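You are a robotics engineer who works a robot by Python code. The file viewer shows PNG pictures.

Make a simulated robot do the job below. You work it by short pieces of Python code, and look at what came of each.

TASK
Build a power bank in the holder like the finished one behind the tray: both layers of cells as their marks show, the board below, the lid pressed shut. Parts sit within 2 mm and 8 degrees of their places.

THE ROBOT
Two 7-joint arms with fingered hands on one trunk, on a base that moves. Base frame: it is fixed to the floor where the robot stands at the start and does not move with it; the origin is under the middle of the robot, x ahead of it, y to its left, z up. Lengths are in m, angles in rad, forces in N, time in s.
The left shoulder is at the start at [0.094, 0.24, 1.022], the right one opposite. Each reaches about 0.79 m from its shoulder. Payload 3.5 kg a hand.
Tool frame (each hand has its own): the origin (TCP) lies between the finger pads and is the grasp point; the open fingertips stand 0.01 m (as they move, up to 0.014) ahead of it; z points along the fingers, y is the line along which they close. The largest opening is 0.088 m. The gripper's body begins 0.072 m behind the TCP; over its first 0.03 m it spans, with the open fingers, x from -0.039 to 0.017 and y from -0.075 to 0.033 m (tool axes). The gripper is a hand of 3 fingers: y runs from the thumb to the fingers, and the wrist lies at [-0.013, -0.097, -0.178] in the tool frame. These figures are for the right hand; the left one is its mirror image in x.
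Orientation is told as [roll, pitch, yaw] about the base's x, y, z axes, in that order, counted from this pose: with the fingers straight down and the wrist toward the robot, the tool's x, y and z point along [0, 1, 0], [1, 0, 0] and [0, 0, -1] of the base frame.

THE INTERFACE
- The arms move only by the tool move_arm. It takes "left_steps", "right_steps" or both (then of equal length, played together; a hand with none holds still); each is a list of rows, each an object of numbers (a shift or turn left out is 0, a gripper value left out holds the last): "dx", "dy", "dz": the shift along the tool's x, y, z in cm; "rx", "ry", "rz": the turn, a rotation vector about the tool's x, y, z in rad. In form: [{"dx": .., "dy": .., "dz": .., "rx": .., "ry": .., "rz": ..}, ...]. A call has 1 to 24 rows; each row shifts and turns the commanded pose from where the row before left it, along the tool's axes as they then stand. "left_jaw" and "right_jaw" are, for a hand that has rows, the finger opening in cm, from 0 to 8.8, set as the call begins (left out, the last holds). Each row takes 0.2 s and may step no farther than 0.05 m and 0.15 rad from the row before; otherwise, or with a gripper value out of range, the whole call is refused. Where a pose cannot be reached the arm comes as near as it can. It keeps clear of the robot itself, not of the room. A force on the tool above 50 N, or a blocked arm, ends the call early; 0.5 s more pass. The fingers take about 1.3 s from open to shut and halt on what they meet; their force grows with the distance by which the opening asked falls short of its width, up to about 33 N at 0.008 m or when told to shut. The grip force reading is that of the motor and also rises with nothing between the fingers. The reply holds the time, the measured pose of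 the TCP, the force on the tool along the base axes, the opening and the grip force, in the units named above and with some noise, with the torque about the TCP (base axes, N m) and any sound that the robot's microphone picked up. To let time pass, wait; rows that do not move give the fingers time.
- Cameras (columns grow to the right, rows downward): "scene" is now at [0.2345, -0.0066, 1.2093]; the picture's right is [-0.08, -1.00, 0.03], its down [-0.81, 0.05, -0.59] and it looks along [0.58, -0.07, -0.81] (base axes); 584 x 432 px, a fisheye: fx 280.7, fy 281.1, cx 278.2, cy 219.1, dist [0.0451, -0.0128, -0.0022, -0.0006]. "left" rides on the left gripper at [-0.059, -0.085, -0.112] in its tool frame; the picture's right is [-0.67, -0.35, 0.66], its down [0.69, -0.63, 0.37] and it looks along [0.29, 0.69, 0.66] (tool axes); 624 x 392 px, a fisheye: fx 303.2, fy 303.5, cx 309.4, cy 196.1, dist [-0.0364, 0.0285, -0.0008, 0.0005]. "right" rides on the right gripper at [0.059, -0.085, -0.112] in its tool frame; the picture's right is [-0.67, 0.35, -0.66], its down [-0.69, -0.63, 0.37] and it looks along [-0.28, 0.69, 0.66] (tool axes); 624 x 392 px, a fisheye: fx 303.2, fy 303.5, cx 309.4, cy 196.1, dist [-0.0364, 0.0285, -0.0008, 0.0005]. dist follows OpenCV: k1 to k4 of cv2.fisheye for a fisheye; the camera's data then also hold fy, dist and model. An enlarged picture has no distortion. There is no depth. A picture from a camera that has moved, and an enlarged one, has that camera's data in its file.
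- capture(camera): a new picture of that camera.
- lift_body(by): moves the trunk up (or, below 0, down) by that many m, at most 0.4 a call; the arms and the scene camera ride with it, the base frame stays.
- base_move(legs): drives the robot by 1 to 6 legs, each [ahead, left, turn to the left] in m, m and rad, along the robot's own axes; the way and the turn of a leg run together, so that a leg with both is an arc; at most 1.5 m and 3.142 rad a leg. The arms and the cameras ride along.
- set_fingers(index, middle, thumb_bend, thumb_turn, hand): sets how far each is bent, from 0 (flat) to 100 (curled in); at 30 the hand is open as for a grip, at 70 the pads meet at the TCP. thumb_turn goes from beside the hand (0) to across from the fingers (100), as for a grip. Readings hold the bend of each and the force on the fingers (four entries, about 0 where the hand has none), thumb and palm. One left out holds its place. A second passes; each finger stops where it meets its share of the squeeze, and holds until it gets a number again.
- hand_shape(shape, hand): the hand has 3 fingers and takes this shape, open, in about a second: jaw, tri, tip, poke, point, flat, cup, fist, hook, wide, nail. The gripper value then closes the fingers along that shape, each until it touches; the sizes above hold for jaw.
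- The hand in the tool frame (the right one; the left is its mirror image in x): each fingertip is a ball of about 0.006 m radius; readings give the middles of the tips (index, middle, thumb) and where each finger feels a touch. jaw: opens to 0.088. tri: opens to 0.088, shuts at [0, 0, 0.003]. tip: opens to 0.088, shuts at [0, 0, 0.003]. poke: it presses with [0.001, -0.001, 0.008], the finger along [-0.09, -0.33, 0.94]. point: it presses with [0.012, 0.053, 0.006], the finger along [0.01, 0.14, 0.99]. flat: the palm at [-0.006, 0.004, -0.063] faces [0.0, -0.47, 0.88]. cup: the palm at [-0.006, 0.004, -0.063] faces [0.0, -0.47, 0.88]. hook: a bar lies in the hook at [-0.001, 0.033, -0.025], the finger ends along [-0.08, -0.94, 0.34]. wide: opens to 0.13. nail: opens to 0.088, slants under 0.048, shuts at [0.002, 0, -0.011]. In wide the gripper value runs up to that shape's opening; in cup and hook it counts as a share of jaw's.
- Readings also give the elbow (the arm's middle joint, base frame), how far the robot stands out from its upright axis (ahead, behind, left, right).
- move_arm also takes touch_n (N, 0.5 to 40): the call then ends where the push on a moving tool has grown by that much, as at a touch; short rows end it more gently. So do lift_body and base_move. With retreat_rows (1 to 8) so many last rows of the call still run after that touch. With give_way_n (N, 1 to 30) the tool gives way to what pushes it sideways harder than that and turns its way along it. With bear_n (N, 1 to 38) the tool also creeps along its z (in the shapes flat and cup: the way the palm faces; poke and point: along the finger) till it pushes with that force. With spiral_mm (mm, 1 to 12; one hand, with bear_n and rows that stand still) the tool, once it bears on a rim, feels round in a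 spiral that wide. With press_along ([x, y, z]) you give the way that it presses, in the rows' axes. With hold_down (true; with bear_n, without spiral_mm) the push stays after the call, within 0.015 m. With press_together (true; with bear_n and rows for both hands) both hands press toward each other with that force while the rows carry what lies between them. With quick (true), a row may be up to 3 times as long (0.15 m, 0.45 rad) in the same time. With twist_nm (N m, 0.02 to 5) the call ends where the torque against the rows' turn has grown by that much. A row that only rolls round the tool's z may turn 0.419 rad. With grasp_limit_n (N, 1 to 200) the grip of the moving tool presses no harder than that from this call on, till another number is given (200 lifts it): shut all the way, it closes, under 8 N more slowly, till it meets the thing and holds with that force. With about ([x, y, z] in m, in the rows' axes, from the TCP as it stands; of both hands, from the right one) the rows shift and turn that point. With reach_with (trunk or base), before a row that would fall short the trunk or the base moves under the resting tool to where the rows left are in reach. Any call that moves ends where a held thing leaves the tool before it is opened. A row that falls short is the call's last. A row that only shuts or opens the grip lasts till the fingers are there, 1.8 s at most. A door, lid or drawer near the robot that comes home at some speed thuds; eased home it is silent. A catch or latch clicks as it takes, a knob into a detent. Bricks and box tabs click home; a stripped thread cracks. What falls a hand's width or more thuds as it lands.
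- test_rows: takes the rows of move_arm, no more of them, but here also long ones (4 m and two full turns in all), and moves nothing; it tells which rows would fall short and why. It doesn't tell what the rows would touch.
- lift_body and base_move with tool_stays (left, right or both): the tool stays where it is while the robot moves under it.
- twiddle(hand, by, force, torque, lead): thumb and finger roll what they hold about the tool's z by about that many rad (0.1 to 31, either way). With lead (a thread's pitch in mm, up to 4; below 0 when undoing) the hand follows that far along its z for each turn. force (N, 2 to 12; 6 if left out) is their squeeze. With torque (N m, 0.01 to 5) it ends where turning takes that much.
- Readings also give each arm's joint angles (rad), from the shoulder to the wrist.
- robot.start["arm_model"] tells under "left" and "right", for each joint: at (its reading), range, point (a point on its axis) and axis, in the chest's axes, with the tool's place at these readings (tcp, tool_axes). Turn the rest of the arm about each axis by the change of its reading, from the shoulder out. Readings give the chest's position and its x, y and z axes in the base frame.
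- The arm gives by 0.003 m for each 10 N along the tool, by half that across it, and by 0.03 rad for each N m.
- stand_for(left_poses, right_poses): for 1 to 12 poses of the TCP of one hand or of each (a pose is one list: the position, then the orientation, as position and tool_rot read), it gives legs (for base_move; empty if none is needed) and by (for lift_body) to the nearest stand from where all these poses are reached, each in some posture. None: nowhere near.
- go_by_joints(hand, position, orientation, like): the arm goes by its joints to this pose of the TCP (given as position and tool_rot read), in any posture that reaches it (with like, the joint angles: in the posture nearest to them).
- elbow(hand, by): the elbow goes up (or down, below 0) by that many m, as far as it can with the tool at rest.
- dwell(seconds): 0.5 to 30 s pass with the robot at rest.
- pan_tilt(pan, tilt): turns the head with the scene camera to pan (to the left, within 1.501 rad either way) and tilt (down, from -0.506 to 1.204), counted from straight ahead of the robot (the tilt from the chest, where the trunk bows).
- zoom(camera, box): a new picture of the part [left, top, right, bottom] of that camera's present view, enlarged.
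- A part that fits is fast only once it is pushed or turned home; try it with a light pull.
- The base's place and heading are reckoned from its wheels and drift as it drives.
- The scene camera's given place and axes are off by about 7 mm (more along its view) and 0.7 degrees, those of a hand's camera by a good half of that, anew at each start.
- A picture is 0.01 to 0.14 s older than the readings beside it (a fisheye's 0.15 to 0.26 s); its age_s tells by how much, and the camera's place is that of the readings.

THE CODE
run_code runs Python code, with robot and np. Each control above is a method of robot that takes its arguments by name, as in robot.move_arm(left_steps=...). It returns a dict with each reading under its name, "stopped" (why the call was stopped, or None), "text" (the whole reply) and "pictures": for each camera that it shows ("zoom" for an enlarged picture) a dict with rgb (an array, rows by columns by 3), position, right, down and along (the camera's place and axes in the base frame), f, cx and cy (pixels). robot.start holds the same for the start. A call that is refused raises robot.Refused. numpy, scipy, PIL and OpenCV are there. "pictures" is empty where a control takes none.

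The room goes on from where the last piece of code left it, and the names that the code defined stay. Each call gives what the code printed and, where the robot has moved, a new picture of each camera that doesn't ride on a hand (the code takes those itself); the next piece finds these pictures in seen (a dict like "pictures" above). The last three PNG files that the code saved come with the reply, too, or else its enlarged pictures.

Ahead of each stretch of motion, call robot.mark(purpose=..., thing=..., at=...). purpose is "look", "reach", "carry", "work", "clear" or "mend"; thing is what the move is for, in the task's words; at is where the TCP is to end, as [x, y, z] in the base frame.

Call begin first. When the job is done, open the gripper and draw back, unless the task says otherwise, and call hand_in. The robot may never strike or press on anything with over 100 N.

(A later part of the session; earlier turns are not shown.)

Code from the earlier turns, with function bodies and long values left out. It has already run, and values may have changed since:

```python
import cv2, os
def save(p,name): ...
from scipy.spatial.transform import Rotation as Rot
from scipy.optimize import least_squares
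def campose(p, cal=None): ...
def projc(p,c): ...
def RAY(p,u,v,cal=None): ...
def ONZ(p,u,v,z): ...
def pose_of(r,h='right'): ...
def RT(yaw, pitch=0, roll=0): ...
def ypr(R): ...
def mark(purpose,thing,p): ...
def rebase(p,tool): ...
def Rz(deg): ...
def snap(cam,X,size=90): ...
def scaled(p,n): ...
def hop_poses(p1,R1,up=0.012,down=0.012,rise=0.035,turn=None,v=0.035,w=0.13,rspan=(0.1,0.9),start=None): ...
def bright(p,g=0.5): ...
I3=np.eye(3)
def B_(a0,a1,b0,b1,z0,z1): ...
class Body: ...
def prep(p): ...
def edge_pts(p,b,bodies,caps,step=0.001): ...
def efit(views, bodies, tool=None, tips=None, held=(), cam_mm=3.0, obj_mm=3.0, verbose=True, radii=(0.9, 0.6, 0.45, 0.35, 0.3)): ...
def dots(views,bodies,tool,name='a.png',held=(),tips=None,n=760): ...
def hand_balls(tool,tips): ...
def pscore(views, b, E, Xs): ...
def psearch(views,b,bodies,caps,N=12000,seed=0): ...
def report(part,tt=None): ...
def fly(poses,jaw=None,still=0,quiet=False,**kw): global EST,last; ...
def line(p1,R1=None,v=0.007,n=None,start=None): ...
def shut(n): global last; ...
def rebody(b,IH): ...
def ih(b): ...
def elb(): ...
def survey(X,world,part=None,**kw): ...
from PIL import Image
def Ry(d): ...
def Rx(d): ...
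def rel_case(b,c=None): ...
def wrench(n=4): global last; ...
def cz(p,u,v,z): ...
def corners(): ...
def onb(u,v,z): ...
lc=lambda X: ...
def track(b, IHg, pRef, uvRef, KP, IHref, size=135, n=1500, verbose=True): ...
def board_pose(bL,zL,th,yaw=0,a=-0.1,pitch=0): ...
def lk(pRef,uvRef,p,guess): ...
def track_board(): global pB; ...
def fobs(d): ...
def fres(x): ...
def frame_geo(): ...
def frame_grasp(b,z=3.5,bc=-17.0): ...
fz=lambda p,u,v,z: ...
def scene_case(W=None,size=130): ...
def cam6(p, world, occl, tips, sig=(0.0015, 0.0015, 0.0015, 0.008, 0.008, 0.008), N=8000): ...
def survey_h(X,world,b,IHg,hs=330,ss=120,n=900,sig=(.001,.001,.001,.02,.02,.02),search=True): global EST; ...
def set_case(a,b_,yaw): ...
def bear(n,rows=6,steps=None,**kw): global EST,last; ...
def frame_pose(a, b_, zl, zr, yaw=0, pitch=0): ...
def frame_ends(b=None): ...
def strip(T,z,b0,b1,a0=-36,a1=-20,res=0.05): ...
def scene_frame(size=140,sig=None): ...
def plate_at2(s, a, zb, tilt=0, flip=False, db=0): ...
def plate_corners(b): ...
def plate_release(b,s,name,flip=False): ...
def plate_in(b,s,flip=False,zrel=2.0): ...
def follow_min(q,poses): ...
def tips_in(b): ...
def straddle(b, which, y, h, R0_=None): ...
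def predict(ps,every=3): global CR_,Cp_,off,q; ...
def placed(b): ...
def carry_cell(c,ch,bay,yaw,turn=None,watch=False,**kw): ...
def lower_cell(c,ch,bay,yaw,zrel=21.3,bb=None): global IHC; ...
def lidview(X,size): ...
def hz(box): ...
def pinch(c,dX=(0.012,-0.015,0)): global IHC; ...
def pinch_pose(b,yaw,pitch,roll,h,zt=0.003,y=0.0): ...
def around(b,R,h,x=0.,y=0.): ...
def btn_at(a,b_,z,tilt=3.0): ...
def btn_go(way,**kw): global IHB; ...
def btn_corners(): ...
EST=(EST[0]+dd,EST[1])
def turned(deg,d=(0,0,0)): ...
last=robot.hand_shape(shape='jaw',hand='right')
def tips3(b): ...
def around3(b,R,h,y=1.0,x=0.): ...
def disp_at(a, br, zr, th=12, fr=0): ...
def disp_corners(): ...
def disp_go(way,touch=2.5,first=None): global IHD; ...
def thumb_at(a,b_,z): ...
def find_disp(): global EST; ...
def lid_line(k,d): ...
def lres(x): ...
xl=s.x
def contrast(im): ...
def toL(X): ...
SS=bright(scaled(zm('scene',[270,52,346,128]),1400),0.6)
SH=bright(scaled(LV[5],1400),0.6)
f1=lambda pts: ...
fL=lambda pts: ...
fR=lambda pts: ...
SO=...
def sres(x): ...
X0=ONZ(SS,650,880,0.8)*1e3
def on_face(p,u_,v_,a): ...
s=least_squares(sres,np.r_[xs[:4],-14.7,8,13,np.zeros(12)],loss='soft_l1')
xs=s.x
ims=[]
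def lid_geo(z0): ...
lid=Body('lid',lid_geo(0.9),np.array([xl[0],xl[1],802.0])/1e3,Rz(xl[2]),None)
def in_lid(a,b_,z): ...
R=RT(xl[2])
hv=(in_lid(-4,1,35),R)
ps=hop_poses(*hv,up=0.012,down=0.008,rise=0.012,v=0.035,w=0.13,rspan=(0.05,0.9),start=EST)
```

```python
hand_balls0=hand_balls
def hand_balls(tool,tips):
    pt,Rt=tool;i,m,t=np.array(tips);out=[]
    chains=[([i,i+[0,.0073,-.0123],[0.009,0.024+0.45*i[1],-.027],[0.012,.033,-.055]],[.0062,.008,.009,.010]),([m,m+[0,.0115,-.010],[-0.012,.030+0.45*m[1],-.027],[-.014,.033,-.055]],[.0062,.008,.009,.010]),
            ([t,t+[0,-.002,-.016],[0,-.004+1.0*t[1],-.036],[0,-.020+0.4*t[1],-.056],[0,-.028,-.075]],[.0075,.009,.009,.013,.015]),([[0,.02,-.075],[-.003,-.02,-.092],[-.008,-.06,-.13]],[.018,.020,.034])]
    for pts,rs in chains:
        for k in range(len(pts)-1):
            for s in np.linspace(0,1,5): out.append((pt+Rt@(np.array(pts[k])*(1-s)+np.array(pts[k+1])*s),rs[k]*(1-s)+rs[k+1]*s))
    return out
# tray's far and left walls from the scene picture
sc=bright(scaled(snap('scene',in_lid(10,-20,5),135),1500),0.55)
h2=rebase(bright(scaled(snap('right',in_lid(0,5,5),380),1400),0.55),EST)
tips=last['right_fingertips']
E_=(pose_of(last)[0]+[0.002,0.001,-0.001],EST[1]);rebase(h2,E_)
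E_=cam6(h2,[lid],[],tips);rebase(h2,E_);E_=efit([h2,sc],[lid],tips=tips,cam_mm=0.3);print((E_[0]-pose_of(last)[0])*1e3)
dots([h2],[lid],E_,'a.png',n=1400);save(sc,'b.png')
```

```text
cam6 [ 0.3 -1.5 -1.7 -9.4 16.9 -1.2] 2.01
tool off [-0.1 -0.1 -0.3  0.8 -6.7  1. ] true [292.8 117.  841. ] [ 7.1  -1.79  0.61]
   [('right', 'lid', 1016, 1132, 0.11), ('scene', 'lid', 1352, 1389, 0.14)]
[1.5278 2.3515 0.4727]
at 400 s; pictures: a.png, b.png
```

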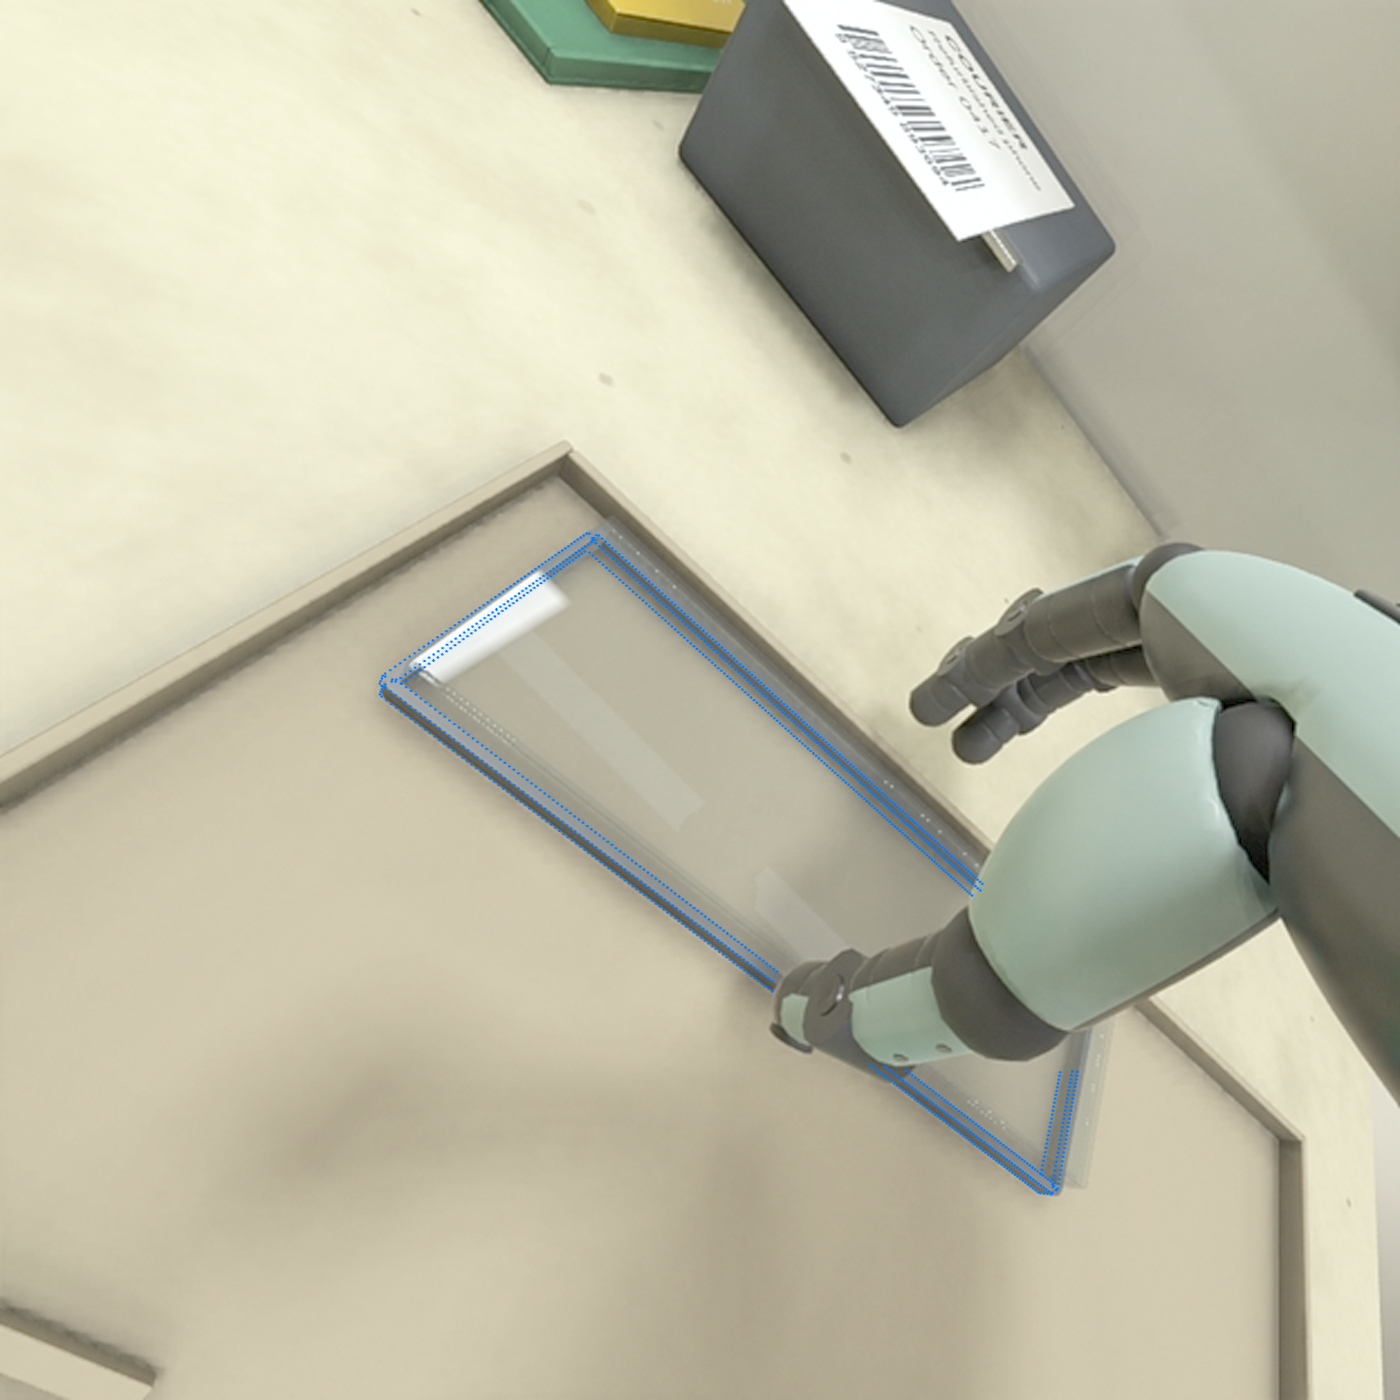

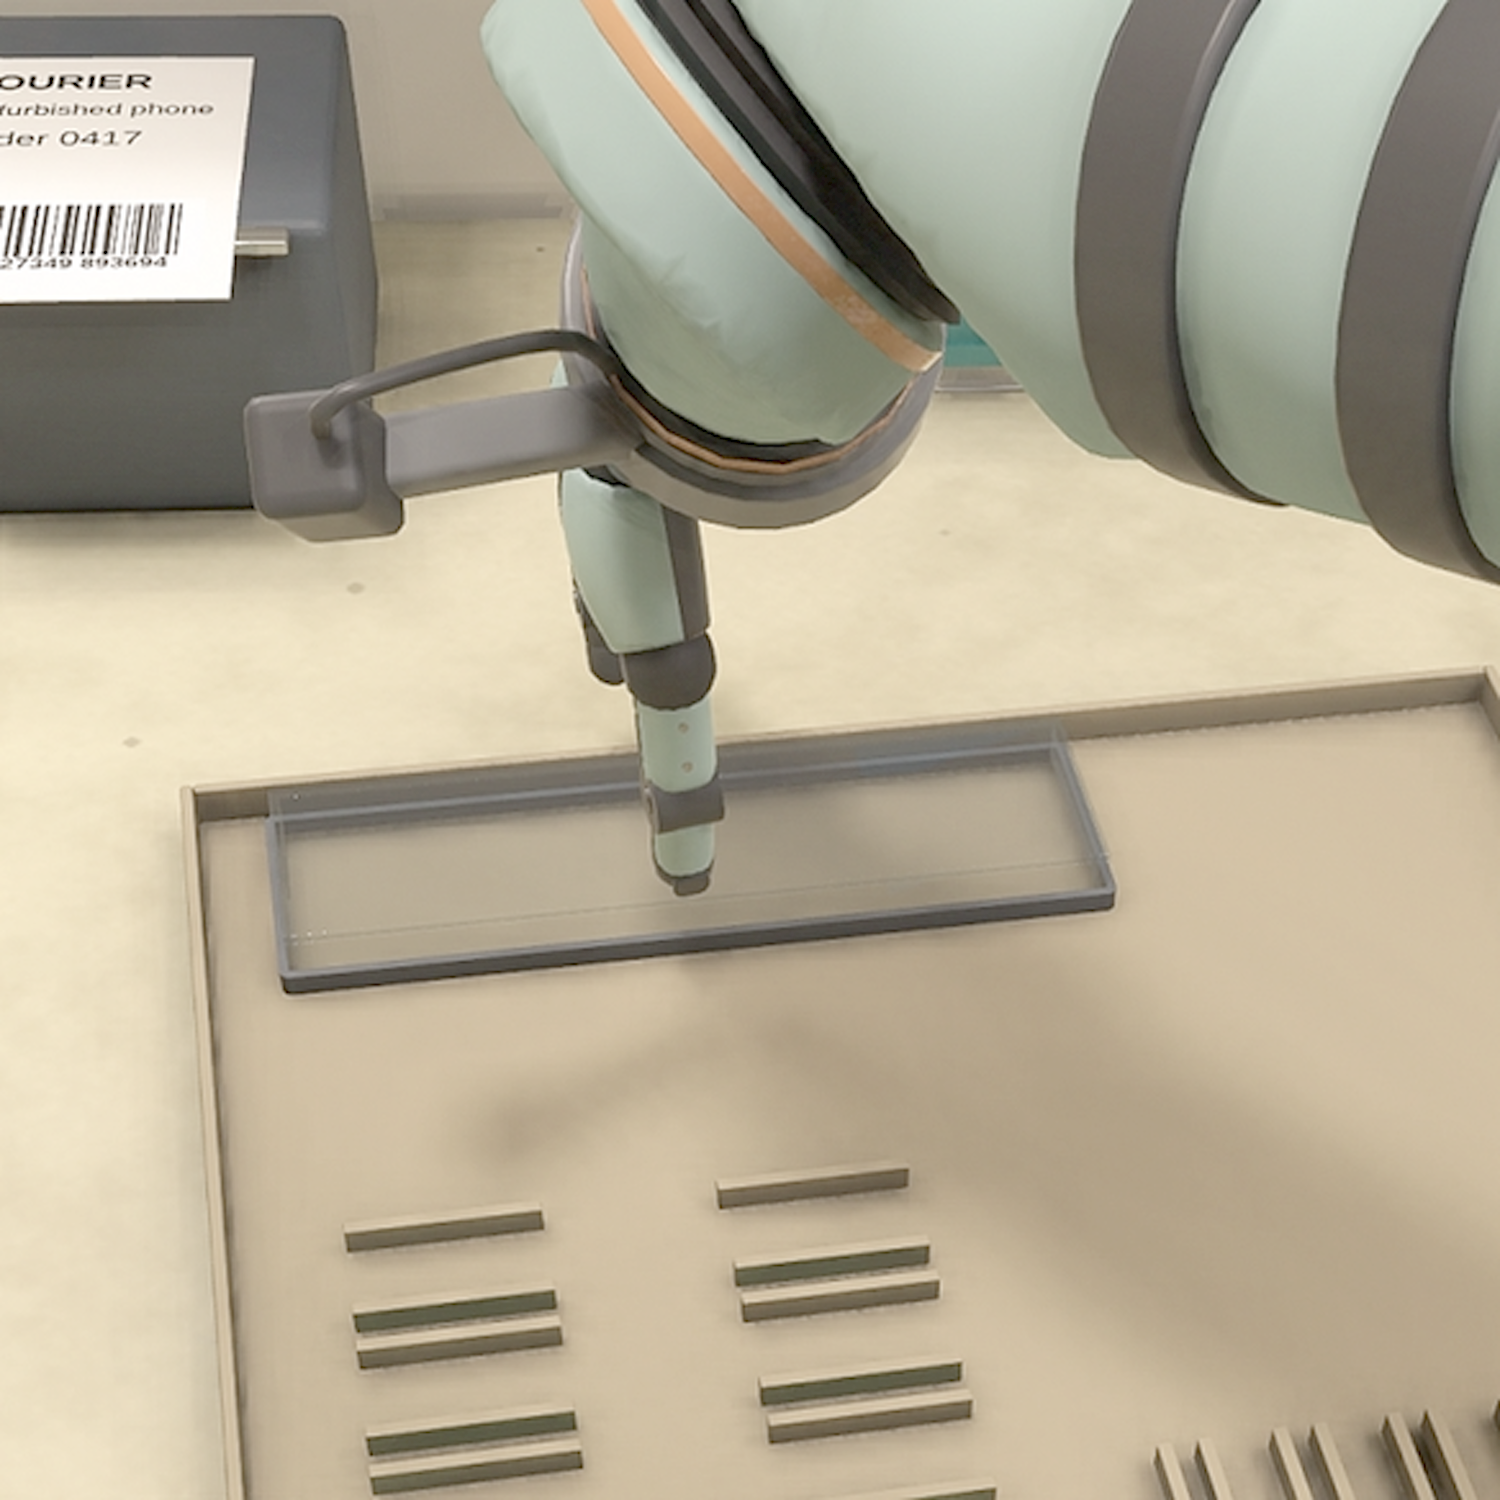

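```python
def lid_geo(z0,Ao=28.25,Ai=26.1,Bo=94.45,Bi=92.4):
    return [B_(-Ao,-Ai,-Bo+1.5,Bo-1.5,z0,5.2),B_(Ai,Ao,-Bo+1.5,Bo-1.5,z0,5.2),B_(-Ao+1.5,Ao-1.5,Bi,Bo,z0,5.2),B_(-Ao+1.5,Ao-1.5,-Bo,-Bi,z0,5.2)]
LID0=(lid.p.copy(),lid.R.copy())
hL=rebase(bright(scaled(snap('right',in_lid(0,55,5),200),1000),0.55),E_);hR=rebase(bright(scaled(snap('right',in_lid(-10,-75,5),110),800),0.55),E_)
for dims in ((28.37,26.16,94.8,92.7),(28.25,26.1,94.45,92.4),(28.5,26.2,94.6,92.3),(28.6,26.4,94.9,92.7)):
    lid=Body('lid',lid_geo(0.6,*dims),LID0[0].copy(),LID0[1].copy(),[.001,.001,.001,1e-3,1e-3,.004]);lid.use=True
    for p in (h2,hL,hR): rebase(p,E_)
    E2=efit([h2,hL,hR,sc],[lid],tips=tips,cam_mm=0.3);print(dims,(E2[0]-pose_of(last)[0])*1e3,lid.p*1e3)
```

```text
tool off [-0.7 -0.1  1.1  3.9  0.5 -1.6] true [292.1 117.  842. ] [ 7.   -1.79  0.84]
   [('right', 'lid', 988, 1130, 0.16), ('right', 'lid', 647, 759, 0.1), ('right', 'lid', 206, 283, 0.04), ('scene', 'lid', 1297, 1390, 0.11)]
   lid [304.75  88.69 802.79] rpy [0.02 0.04 6.09] sd [0.47 0.53 0.49] [0.05 0.04 0.07]
(28.37, 26.16, 94.8, 92.7) [0.8538 2.288  1.5439] [293.9354 112.2483 802.7914]
tool off [ 0.1 -0.6 -0.3  4.1 -1.3 -1.2] true [292.8 116.5 840.7] [ 7.02 -1.89  0.83]
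   [('right', 'lid', 981, 1126, 0.14), ('right', 'lid', 644, 757, 0.1), ('right', 'lid', 197, 284, 0.05), ('scene', 'lid', 1243, 1384, 0.11)]
   lid [305.27  88.29 801.79] rpy [ 0.03 -0.09  6.12] sd [0.48 0.53 0.5 ] [0.05 0.04 0.08]
(28.25, 26.1, 94.45, 92.4) [1.58   1.8013 0.1592] [294.4679 111.859  801.7932]
tool off [ 0.3 -0.7  0.5  8.7  0.1  0. ] true [293.  116.3 841.5] [ 7.08 -1.85  1.11]
   [('right', 'lid', 985, 1135, 0.16), ('right', 'lid', 647, 765, 0.1), ('right', 'lid', 203, 283, 0.04), ('scene', 'lid', 1222, 1396, 0.11)]
   lid [305.81  88.46 802.09] rpy [-0.    0.06  6.07] sd [0.47 0.53 0.5 ] [0.05 0.04 0.08]
(28.5, 26.2, 94.6, 92.3) [1.7861 1.6136 0.9874] [295.002  112.0324 802.0869]
tool off [-0.3 -0.1  1.5  6.  -2.9 -1.5] true [292.5 116.9 842.5] [ 7.   -2.    0.93]
   [('right', 'lid', 1003, 1136, 0.16), ('right', 'lid', 652, 764, 0.12), ('right', 'lid', 209, 285, 0.04), ('scene', 'lid', 1304, 1397, 0.11)]
   lid [305.53  88.78 802.9 ] rpy [-0.01  0.2   6.06] sd [0.47 0.53 0.49] [0.05 0.04 0.07]
(28.6, 26.4, 94.9, 92.7) [1.2345 2.2384 2.0106] [294.7189 112.3573 802.9028]
at 400 s; pictures: 1109_zoom.png, 1110_zoom.png
```

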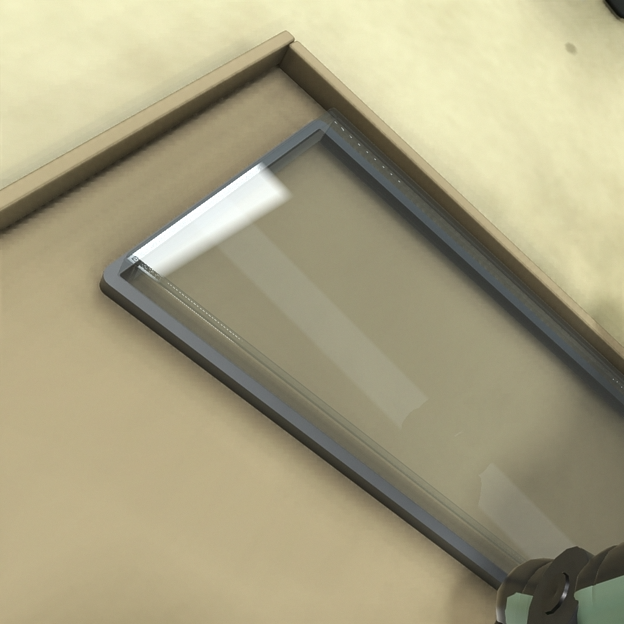

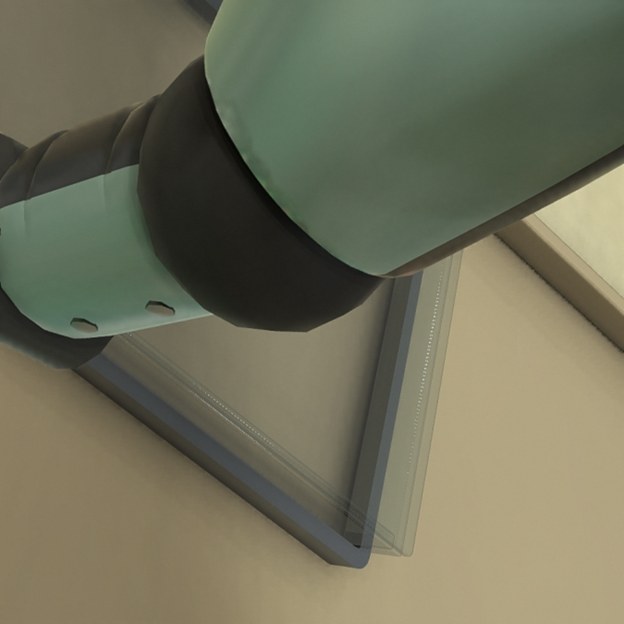

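```python
for dims in ((28.37,26.16,94.8,92.7),(28.25,26.1,94.45,92.4)):
    lid=Body('lid',lid_geo(0.6,*dims),LID0[0].copy(),LID0[1].copy(),[.0005,.0005,.0005,1e-3,1e-3,.004]);lid.use=True
    R1=RT(7.0,-0.1,0.5);dR=R1@E_[1].T;pv=in_lid(0,0,4);E2=(pv+dR@(E_[0]-pv),R1)
    for k in range(2):
        for p in (h2,hL,hR): rebase(p,E2)
        E3=efit([h2,hL,hR,sc],[lid],tips=tips,cam_mm=0.3,verbose=k==1);dR=R1@E3[1].T;E2=(pv+dR@(E3[0]-pv),R1)
    print(dims,(E3[0]-pose_of(last)[0])*1e3,lid.p*1e3)
dots([hL,hR],[lid],E3,'a.png',n=900)
```

```text
tool off [-0.5  0.3  0.4 -2.8 -2.8 -3.5] true [292.6 117.5 842.1] [ 6.8  -0.24  0.32]
   [('right', 'lid', 904, 1131, 0.12), ('right', 'lid', 494, 759, 0.1), ('right', 'lid', 211, 282, 0.09), ('scene', 'lid', 1293, 1391, 0.11)]
   lid [304.72  88.65 802.71] rpy [0.02 0.07 6.08] sd [0.36 0.39 0.37] [0.05 0.04 0.07]
(28.37, 26.16, 94.8, 92.7) [1.4015 2.7629 1.649 ] [293.9104 112.2111 802.7126]
tool off [ -0.5  -0.3   0.3   2.8 -13.1  -1.3] true [293.  116.4 841.8] [ 6.92 -0.87  0.57]
   [('right', 'lid', 959, 1126, 0.12), ('right', 'lid', 679, 762, 0.11), ('right', 'lid', 207, 276, 0.1), ('scene', 'lid', 1251, 1385, 0.11)]
   lid [305.42  88.31 801.65] rpy [ 0.05 -0.1   6.13] sd [0.37 0.39 0.38] [0.05 0.04 0.08]
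(28.25, 26.1, 94.45, 92.4) [1.7289 1.7375 1.2558] [294.6206 111.8784 801.6522]
at 400 s; pictures: a.png
```

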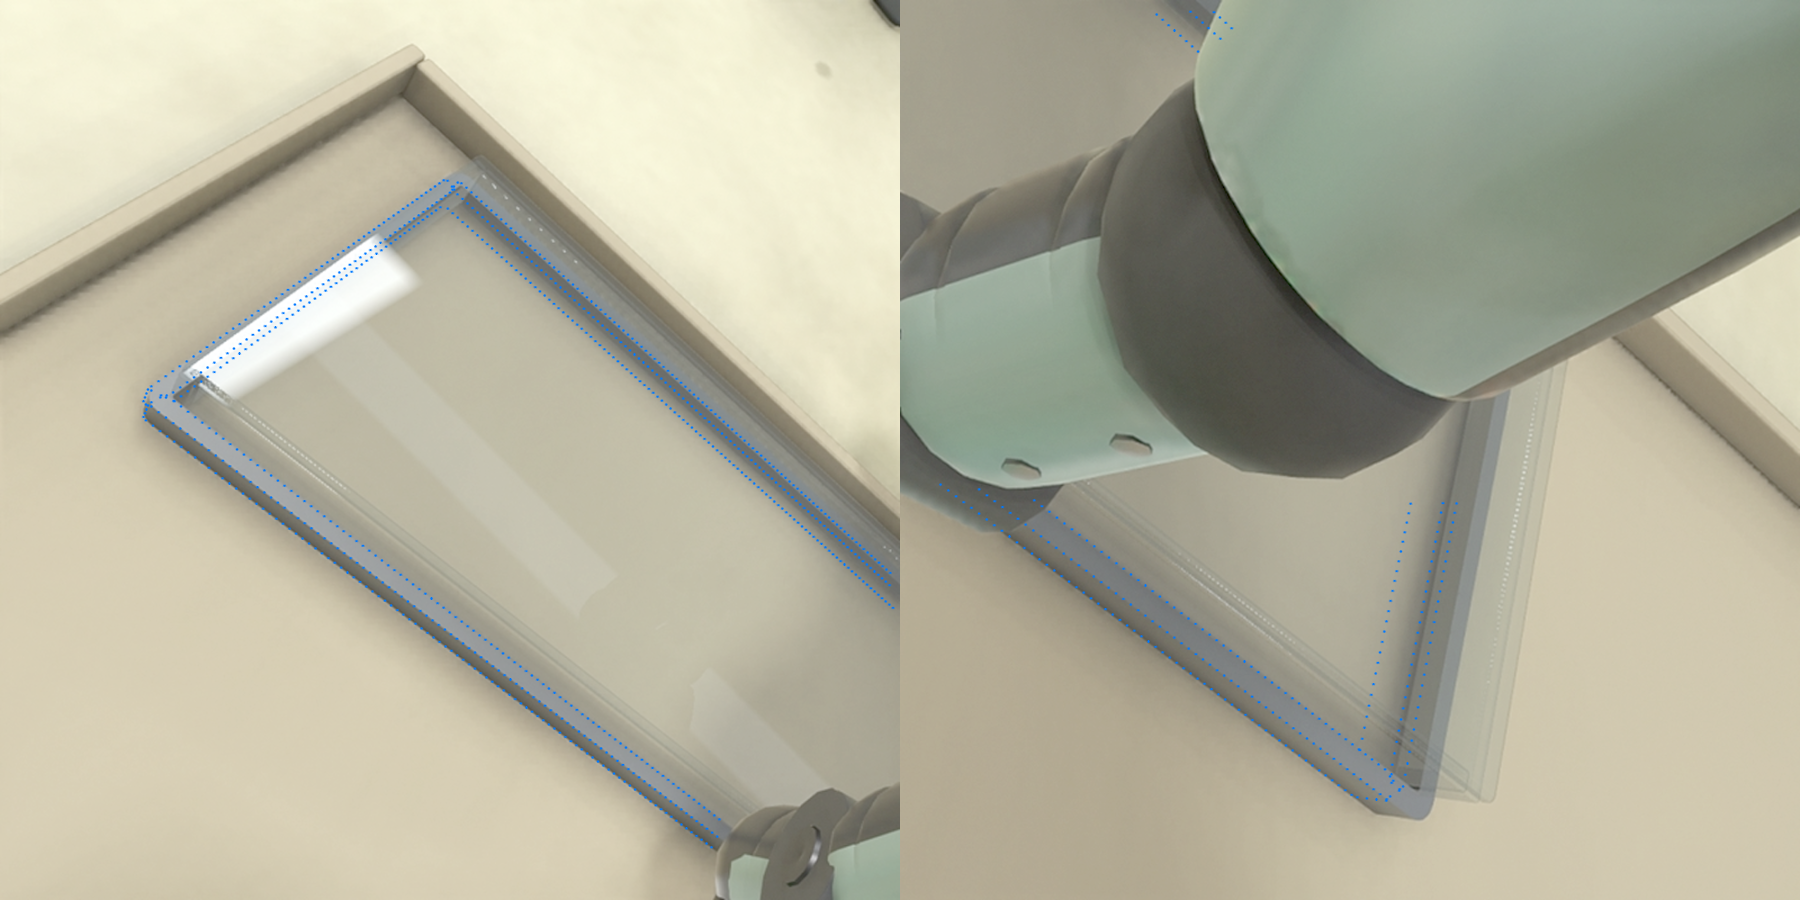

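```python
def cam6m(views,world,occl,tips,tool,sig,N=8000,seeds=3):
    caps=hand_balls(tool,tips);E=[]
    for p in views:
        rebase(p,tool);prep(p);Xs=[];Ns=[]
        for b in world:
            if not b.use: continue
            Xl,uv,nr,sc_=edge_pts(p,b,world+occl,caps,0.0015)
            if len(Xl): Xs.append(Xl@b.R.T+b.p-tool[0]);Ns.append(nr)
        E.append((np.concatenate(Xs),None,np.concatenate(Ns),None))
    g=Body('w',[],tool[0],I3,list(sig));best=None
    for seed in range(seeds):
        rg=np.random.default_rng(seed);sg=np.array(sig)*0.8;Y=rg.normal(size=(N,6))*sg;Y[0]=0;s=pscore(views,g,E,Y)
        for k,f in enumerate((0.35,0.25,0.18,0.12,0.08,0.05,0.03)):
            keep=np.argsort(-s)[:(300,150,80,40,20,10,5)[k]];Z_=np.repeat(Y[keep],4000//len(keep),0);Y=np.r_[Y[keep],Z_+rg.normal(size=Z_.shape)*sg*f];s=pscore(views,g,E,Y)
        k=s.argmax();print('   ',(Y[k]*1e3).round(1),round(float(s[k]),2))
        if best is None or s[k]>best[1]: best=(Y[k],s[k])
    x=best[0];dR=Rot.from_rotvec(x[3:]).as_matrix();return tool[0]-dR.T@x[:3],dR.T@tool[1]
lid=Body('lid',lid_geo(0.6,28.3,26.15,94.6,92.55),np.array([294.3,112.0,802.1])/1e3,Rz(7.0),None);lid.use=True
E0=(pose_of(last)[0]+[0.002,0.001,-0.0013],RT(7.0,-0.1,0.5))
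E3=cam6m([hL,hR],[lid],[],tips,E0,(.002,.002,.002,.004,.004,.004))
for p in (h2,hL,hR): rebase(p,E3)
print((E3[0]-pose_of(last)[0])*1e3,ypr(E3[1]))
dots([hL,hR],[lid],E3,'a.png',n=900)
```

```text
[-0.9 -2.   0.5  0.3 -3.   0.9] 1.95
    [-0.9 -2.   0.5  0.2 -2.1  0.8] 1.95
    [-0.9 -2.   0.5  1.  -2.2  1.1] 1.95
[ 2.8929  3.03   -1.7654] [6.9512 0.071  0.501 ]
at 400 s; pictures: a.png
```

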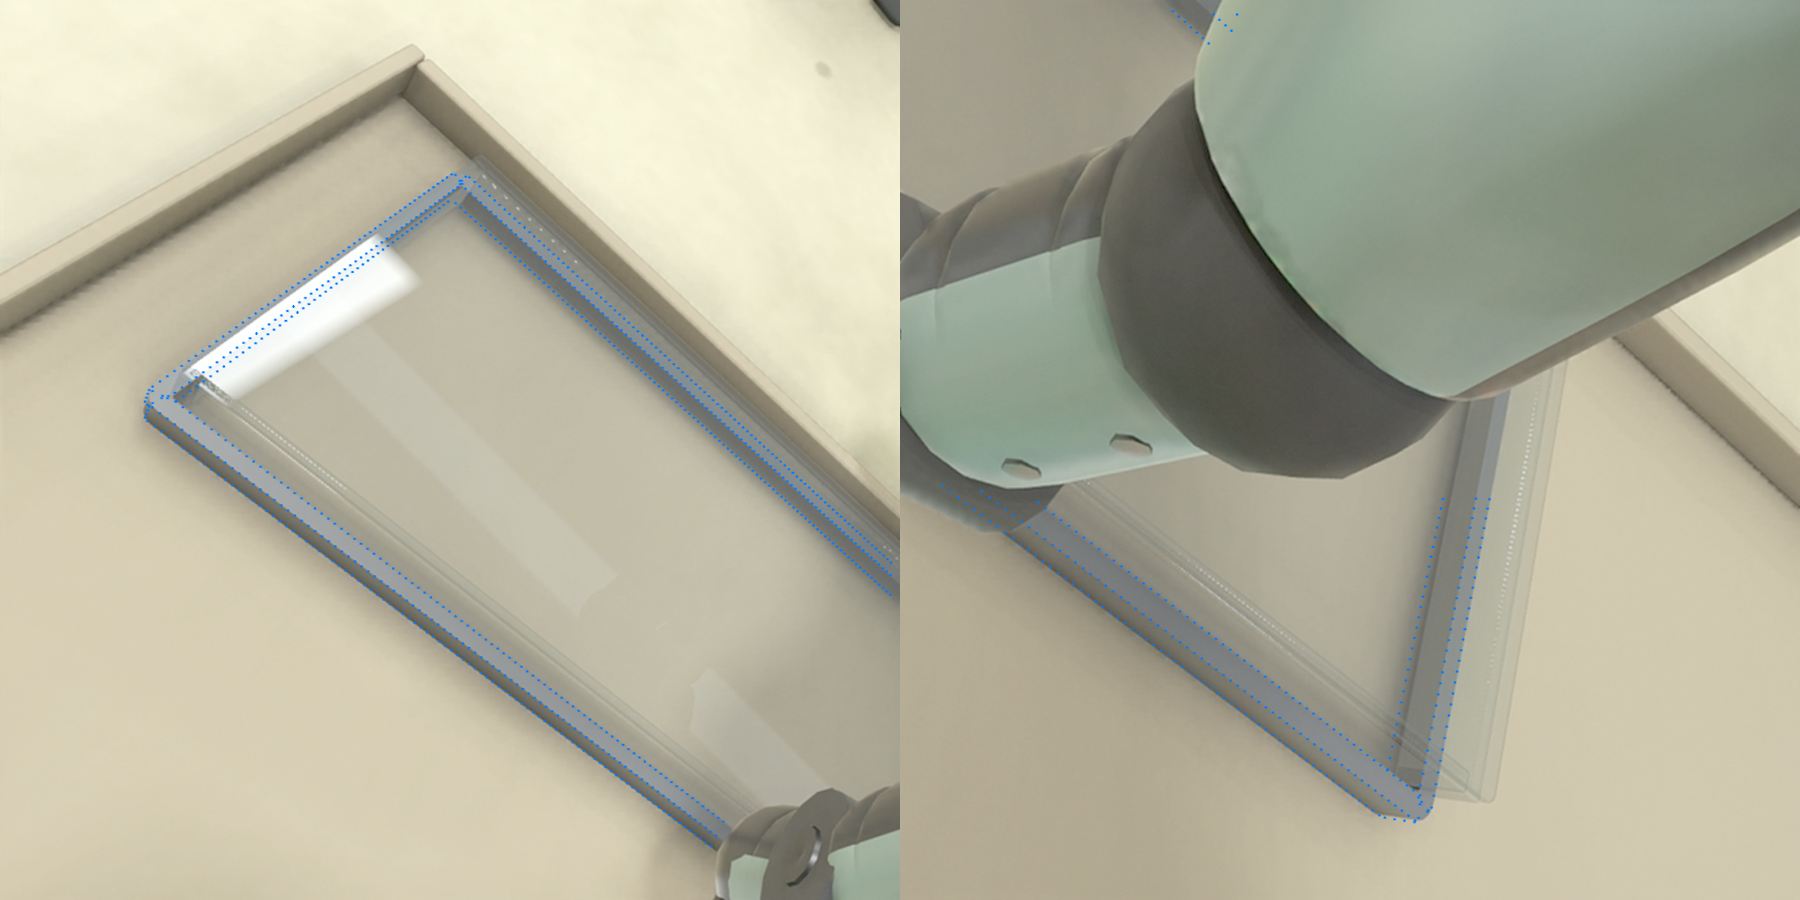

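```python
EST=E3;lid.geo=lid_geo(1.0,28.3,26.15,94.6,92.55)
lid=Body('lid',lid_geo(1.0,28.3,26.15,94.6,92.55),lid.p,lid.R,None);lid.use=True
def toLid(X): return lid.R.T@(np.array(X)-lid.p)*1e3
k=1000/900
print('tray wall: bottom',toLid(ONZ(hL,430*k,118*k,0.8029)).round(1),'top inner',toLid(ONZ(hL,600*k,234*k,0.811)).round(1),'top outer',toLid(ONZ(hL,600*k,219*k,0.811)).round(1))
tips3(lid)
def fingers_at(a,z,b_=1.0,R=None):
    T=np.array(last['right_fingertips']);R=RT(7.0) if R is None else R;f=(T[0]+T[1])/2;f[0]=0
    return in_lid(a,b_,z)-R@f,R
def lid_look(sig=(.0012,.0012,.0012,.003,.003,.003)):
    global EST,hL,hR
    hL=bright(scaled(snap('right',in_lid(0,50,5),215),1000),0.55);hR=bright(scaled(snap('right',in_lid(-10,-78,5),110),800),0.55)
    EST=cam6m([hL,hR],[lid],[],last['right_fingertips'],EST,sig,seeds=2)
    for p in (hL,hR): rebase(p,EST)
    print('true-read',((EST[0]-pose_of(last)[0])*1e3).round(1),ypr(EST[1]).round(2));dots([hL,hR],[lid],EST,'a.png',n=800);tips3(lid)
ta=fingers_at(33.2,27);tb=fingers_at(33.0,19.5)
fly(line(*ta,v=0.006)+line(*tb,v=0.004,start=ta),still=2,touch_n=3);lid_look()
```

```text
tray wall: bottom [ 35.  104.3   0.8] top inner [35.  72.8  8.9] top outer [37.3 74.6  8.9]
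     index [36.22 11.01 32.24]
     middle [36.91 -4.7  33.1 ]
     thumb [-35.58   5.46  33.48]
t 401.5 read [287.3 109.4 826. ] [ 6.9  0.  -0.2] est [291.2 112.6 825.5] F [-0.7  0.5 -0.7] w 0.0607 g 0.1 ff [0.1, 0.0, 0.1, 0.0, 0.0, 0.0] 
   > right_mean force: [-0.21, -0.41, 0.03]
   > stops so far: 1
    [ 1.2  1.7  0.5  2.7 -0.2  1.1] 1.91
    [1.3 1.7 0.5 2.8 0.4 1.2] 1.91
true-read [ 2.6  1.5 -1. ] [ 6.93 -0.   -0.16]
     index [31.2   4.69 18.46]
     middle [ 31.88 -11.    19.51]
     thumb [-40.61  -0.82  19.68]
at 402 s; pictures: scene, a.png
```

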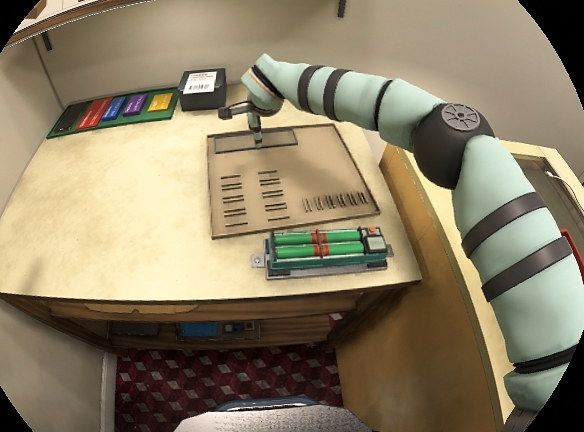

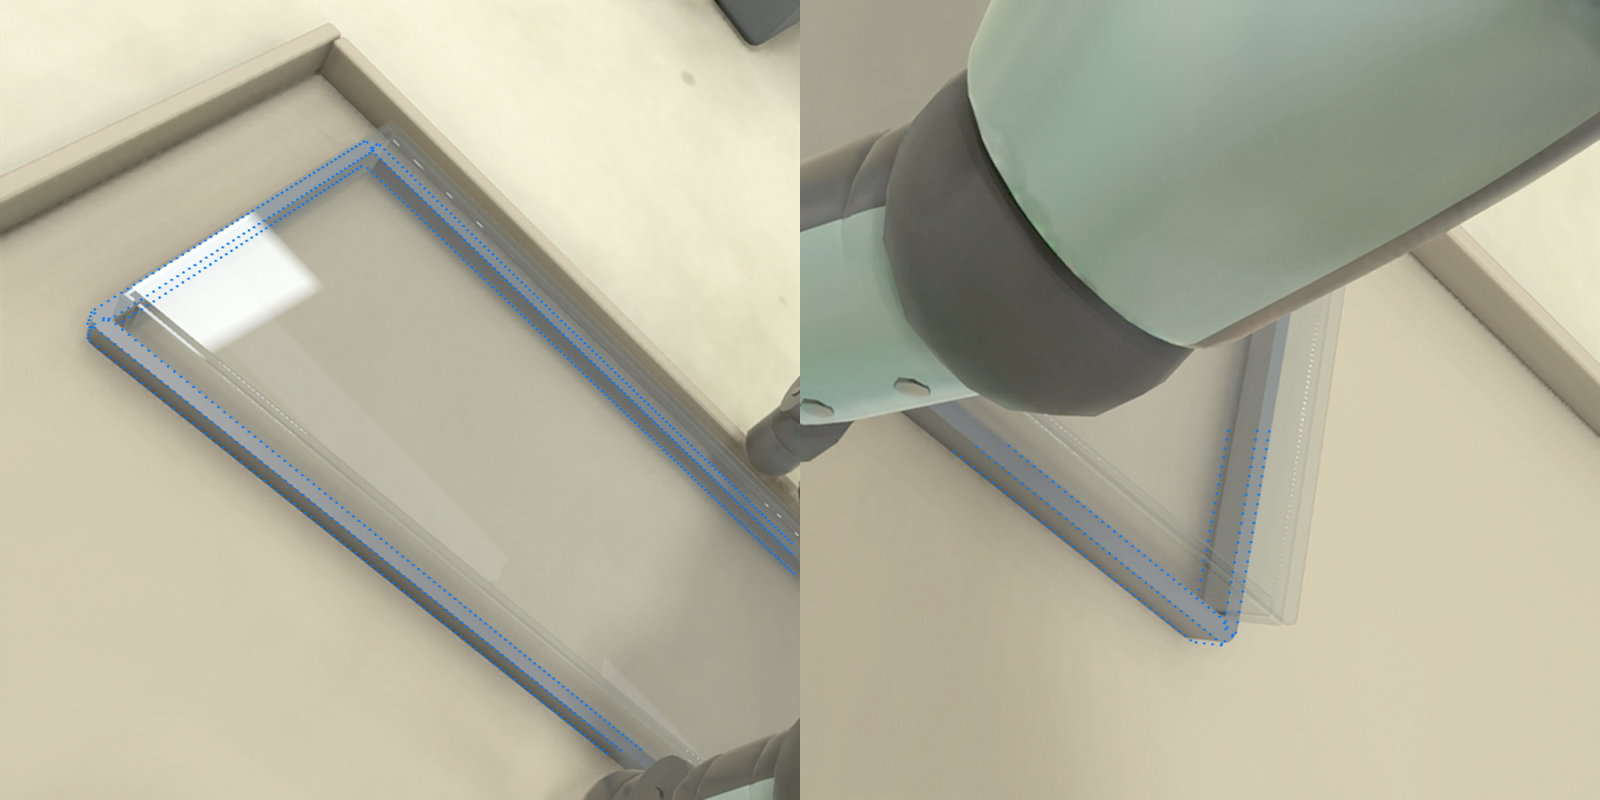

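```python
way=[(32.4,17.6,0.6),(32.6,16.2,1.4),(31.0,15.7,1.5),(29.0,14.9,1.5),(27.2,13.6,1.5),(26.3,12.2,1.5),(26.1,11.0,1.5)]
fly([fingers_at(a,z,b_) for a,z,b_ in way],still=2,touch_n=4)
lid.p=lid.p+lid.R@np.array([-0.006,0,0]);lid.sig=[.002,.001,1e-4,1e-4,1e-4,.02]
sc=bright(scaled(snap('scene',in_lid(0,0,5),100),1300),0.55);prep(sc)
x,s=psearch([sc],lid,[lid],hand_balls(EST,last['right_fingertips']),5000);lid.p=lid.p+x[:3];lid.R=Rot.from_rotvec(x[3:]).as_matrix()@lid.R;lid.sig=None
print(lid.p*1e3,Rot.from_matrix(lid.R).as_euler('xyz',degrees=True),s)
dots([sc],[lid],EST,'b.png',n=1000)
lid_look()
```

```text
t 403.5 read [282.7 109.9 819. ] [ 6.9  0.  -0.2] est [284.2 112.3 817. ] F [-0.9 -0.1 -0.3] w 0.0608 g 0.0 ff [0.1, 0.0, 0.0, 0.1, 0.1, 0.0] 
   > right_mean force: [0.03, -0.16, 0.15]
   > stops so far: 1
[287.8086 111.6226 802.1918] [-0.0011 -0.0019  7.0288] 2.1407421020804933
    [-0.2 -0.1 -0.5  2.5  0.2  4. ] 1.99
    [-0.2 -0.  -0.5  2.5 -0.5  3.9] 1.99
true-read [ 1.8  2.5 -1.5] [ 6.77  0.   -0.14]
     index [32.3   6.65 12.59]
     middle [33.13 -9.45 11.93]
     thumb [-39.32   0.97  12.12]
at 404 s; pictures: scene, b.png, a.png
```

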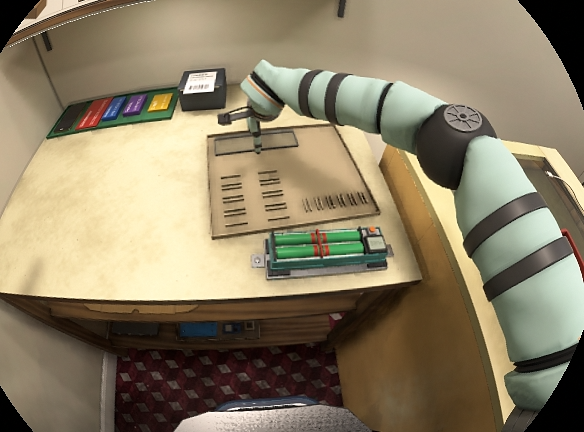

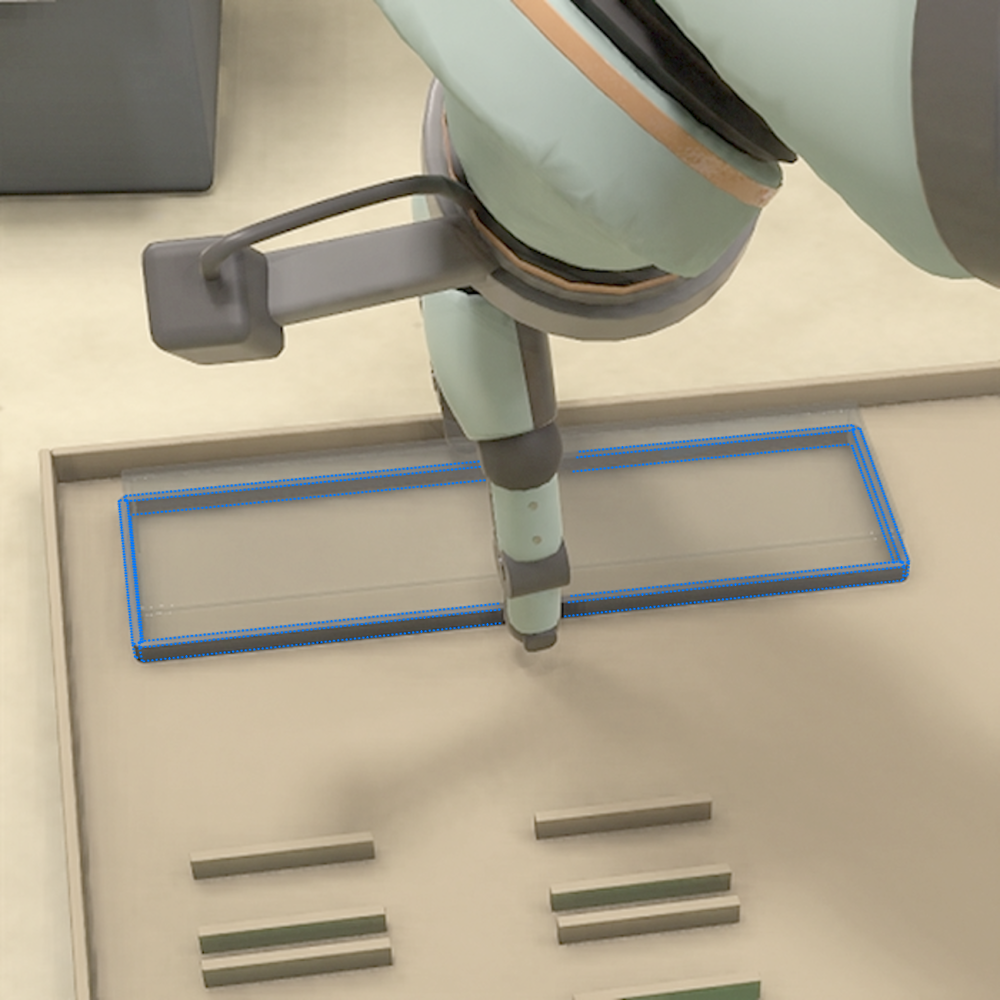

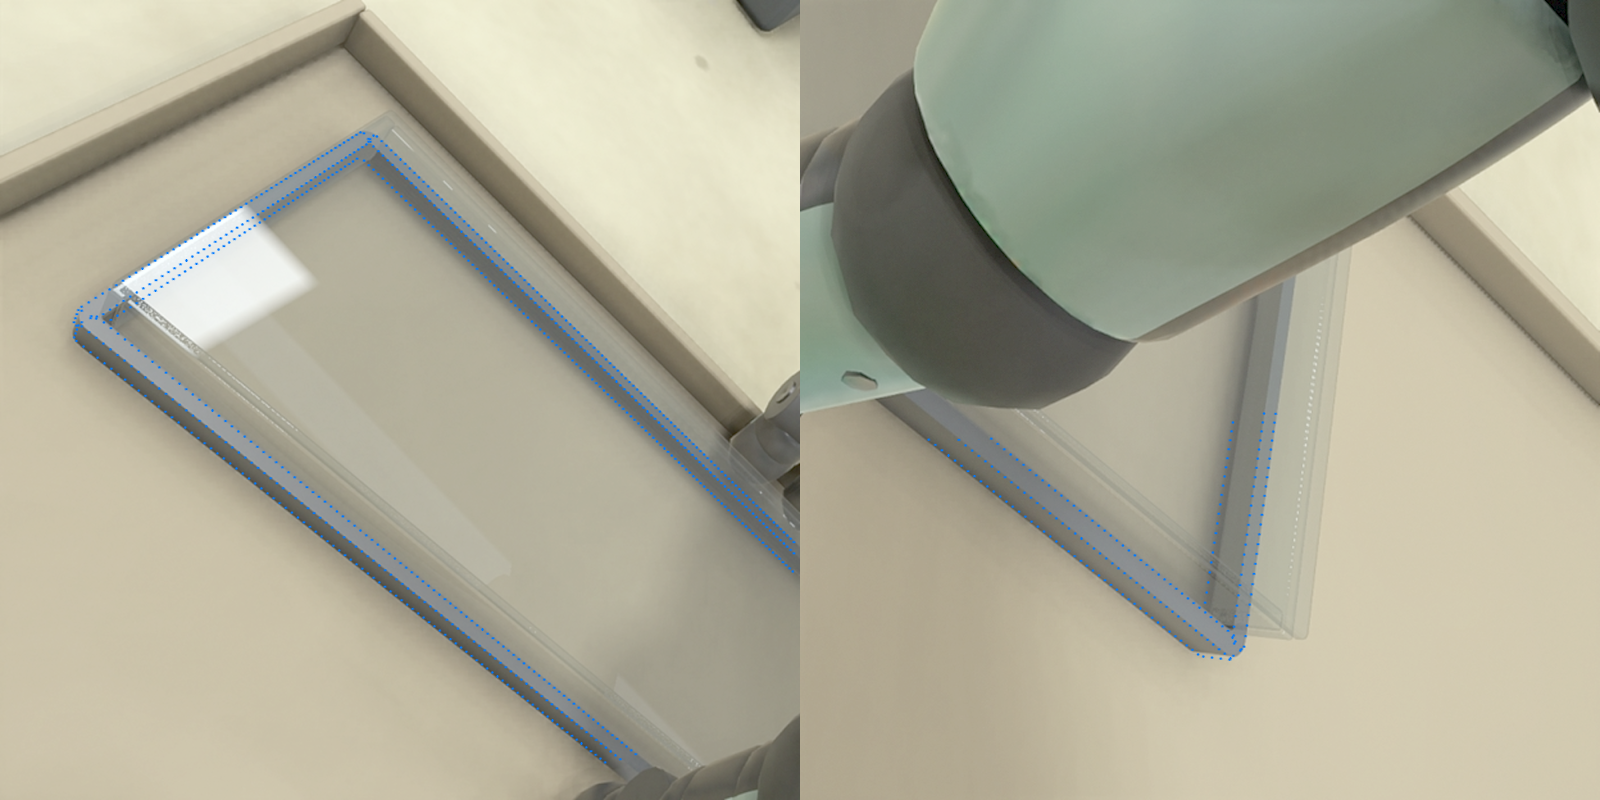

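```python
fly(line(EST[0]+[-0.0004,0,-0.0013],n=1),touch_n=4)
shut(16)
lid.p=lid.p+lid.R@np.array([-0.0036,0,0]);lid.sig=[.0015,.001,.0005,.006,.01,.02]
def lid_inhand(IHg=None,sig=None):
    global hL,hR
    if IHg is not None: rebody(lid,IHg)
    if sig is not None: lid.sig=sig
    hL=rebase(bright(scaled(snap('right',in_lid(0,50,5),230),1000),0.55),EST);hR=rebase(bright(scaled(snap('right',in_lid(-10,-78,5),120),800),0.55),EST)
    prep(hL);prep(hR);caps=hand_balls(EST,last['right_fingertips'])
    res=[psearch([hL,hR],lid,[lid],caps,6000,seed=k) for k in range(2)];x,s=max(res,key=lambda t:t[1]);print([round(float(t[1]),2) for t in res])
    lid.p=lid.p+x[:3];lid.R=Rot.from_rotvec(x[3:]).as_matrix()@lid.R;report(lid,EST);dots([hL,hR],[lid],EST,'a.png',held=[lid],n=800);tips3(lid);return ih(lid)
IHL=lid_inhand()
```

```text
t 404.2 read [282.2 110.7 818.5] [ 6.9  0.  -0.1] est [284.1 112.3 816.2] F [-0.1 -1.2  0.4] w 0.0608 g 0.1 ff [0.2, 0.0, 0.0, 0.0, 0.0, 0.0] 
   > stops so far: 1
t 405.3 read [282.2 110.6 818.6] [ 6.9  0.  -0.2] est [284.1 112.3 816.2] F [ 0.1 -0.6  0. ] w 0.0491 g 16.2 ff [1.1, 1.0, 0.0, 0.0, 2.0, 0.1] 
   > right_mean force: [0.04, -0.13, -0.04]
   > right_touch: [[0.005, 0.0251, 0.0032], [-0.0097, 0.0255, 0.0036], [0.0002, -0.0266, 0.0031]]
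   > stops so far: 1
   tips [[0.0049, 0.0299, 0.003], [-0.0098, 0.0304, 0.0033], [0.0002, -0.032, 0.0032]]
[1.99, 1.99]
   lid [292.76  86.94 802.33] rpy [0.25 0.38 5.82] in hand [-1.72 -2.32 13.88]
     index [32.13  6.76 11.04]
     middle [32.66 -7.94 10.85]
     thumb [-29.76   1.94  10.47]
at 405 s; pictures: scene, a.png
```

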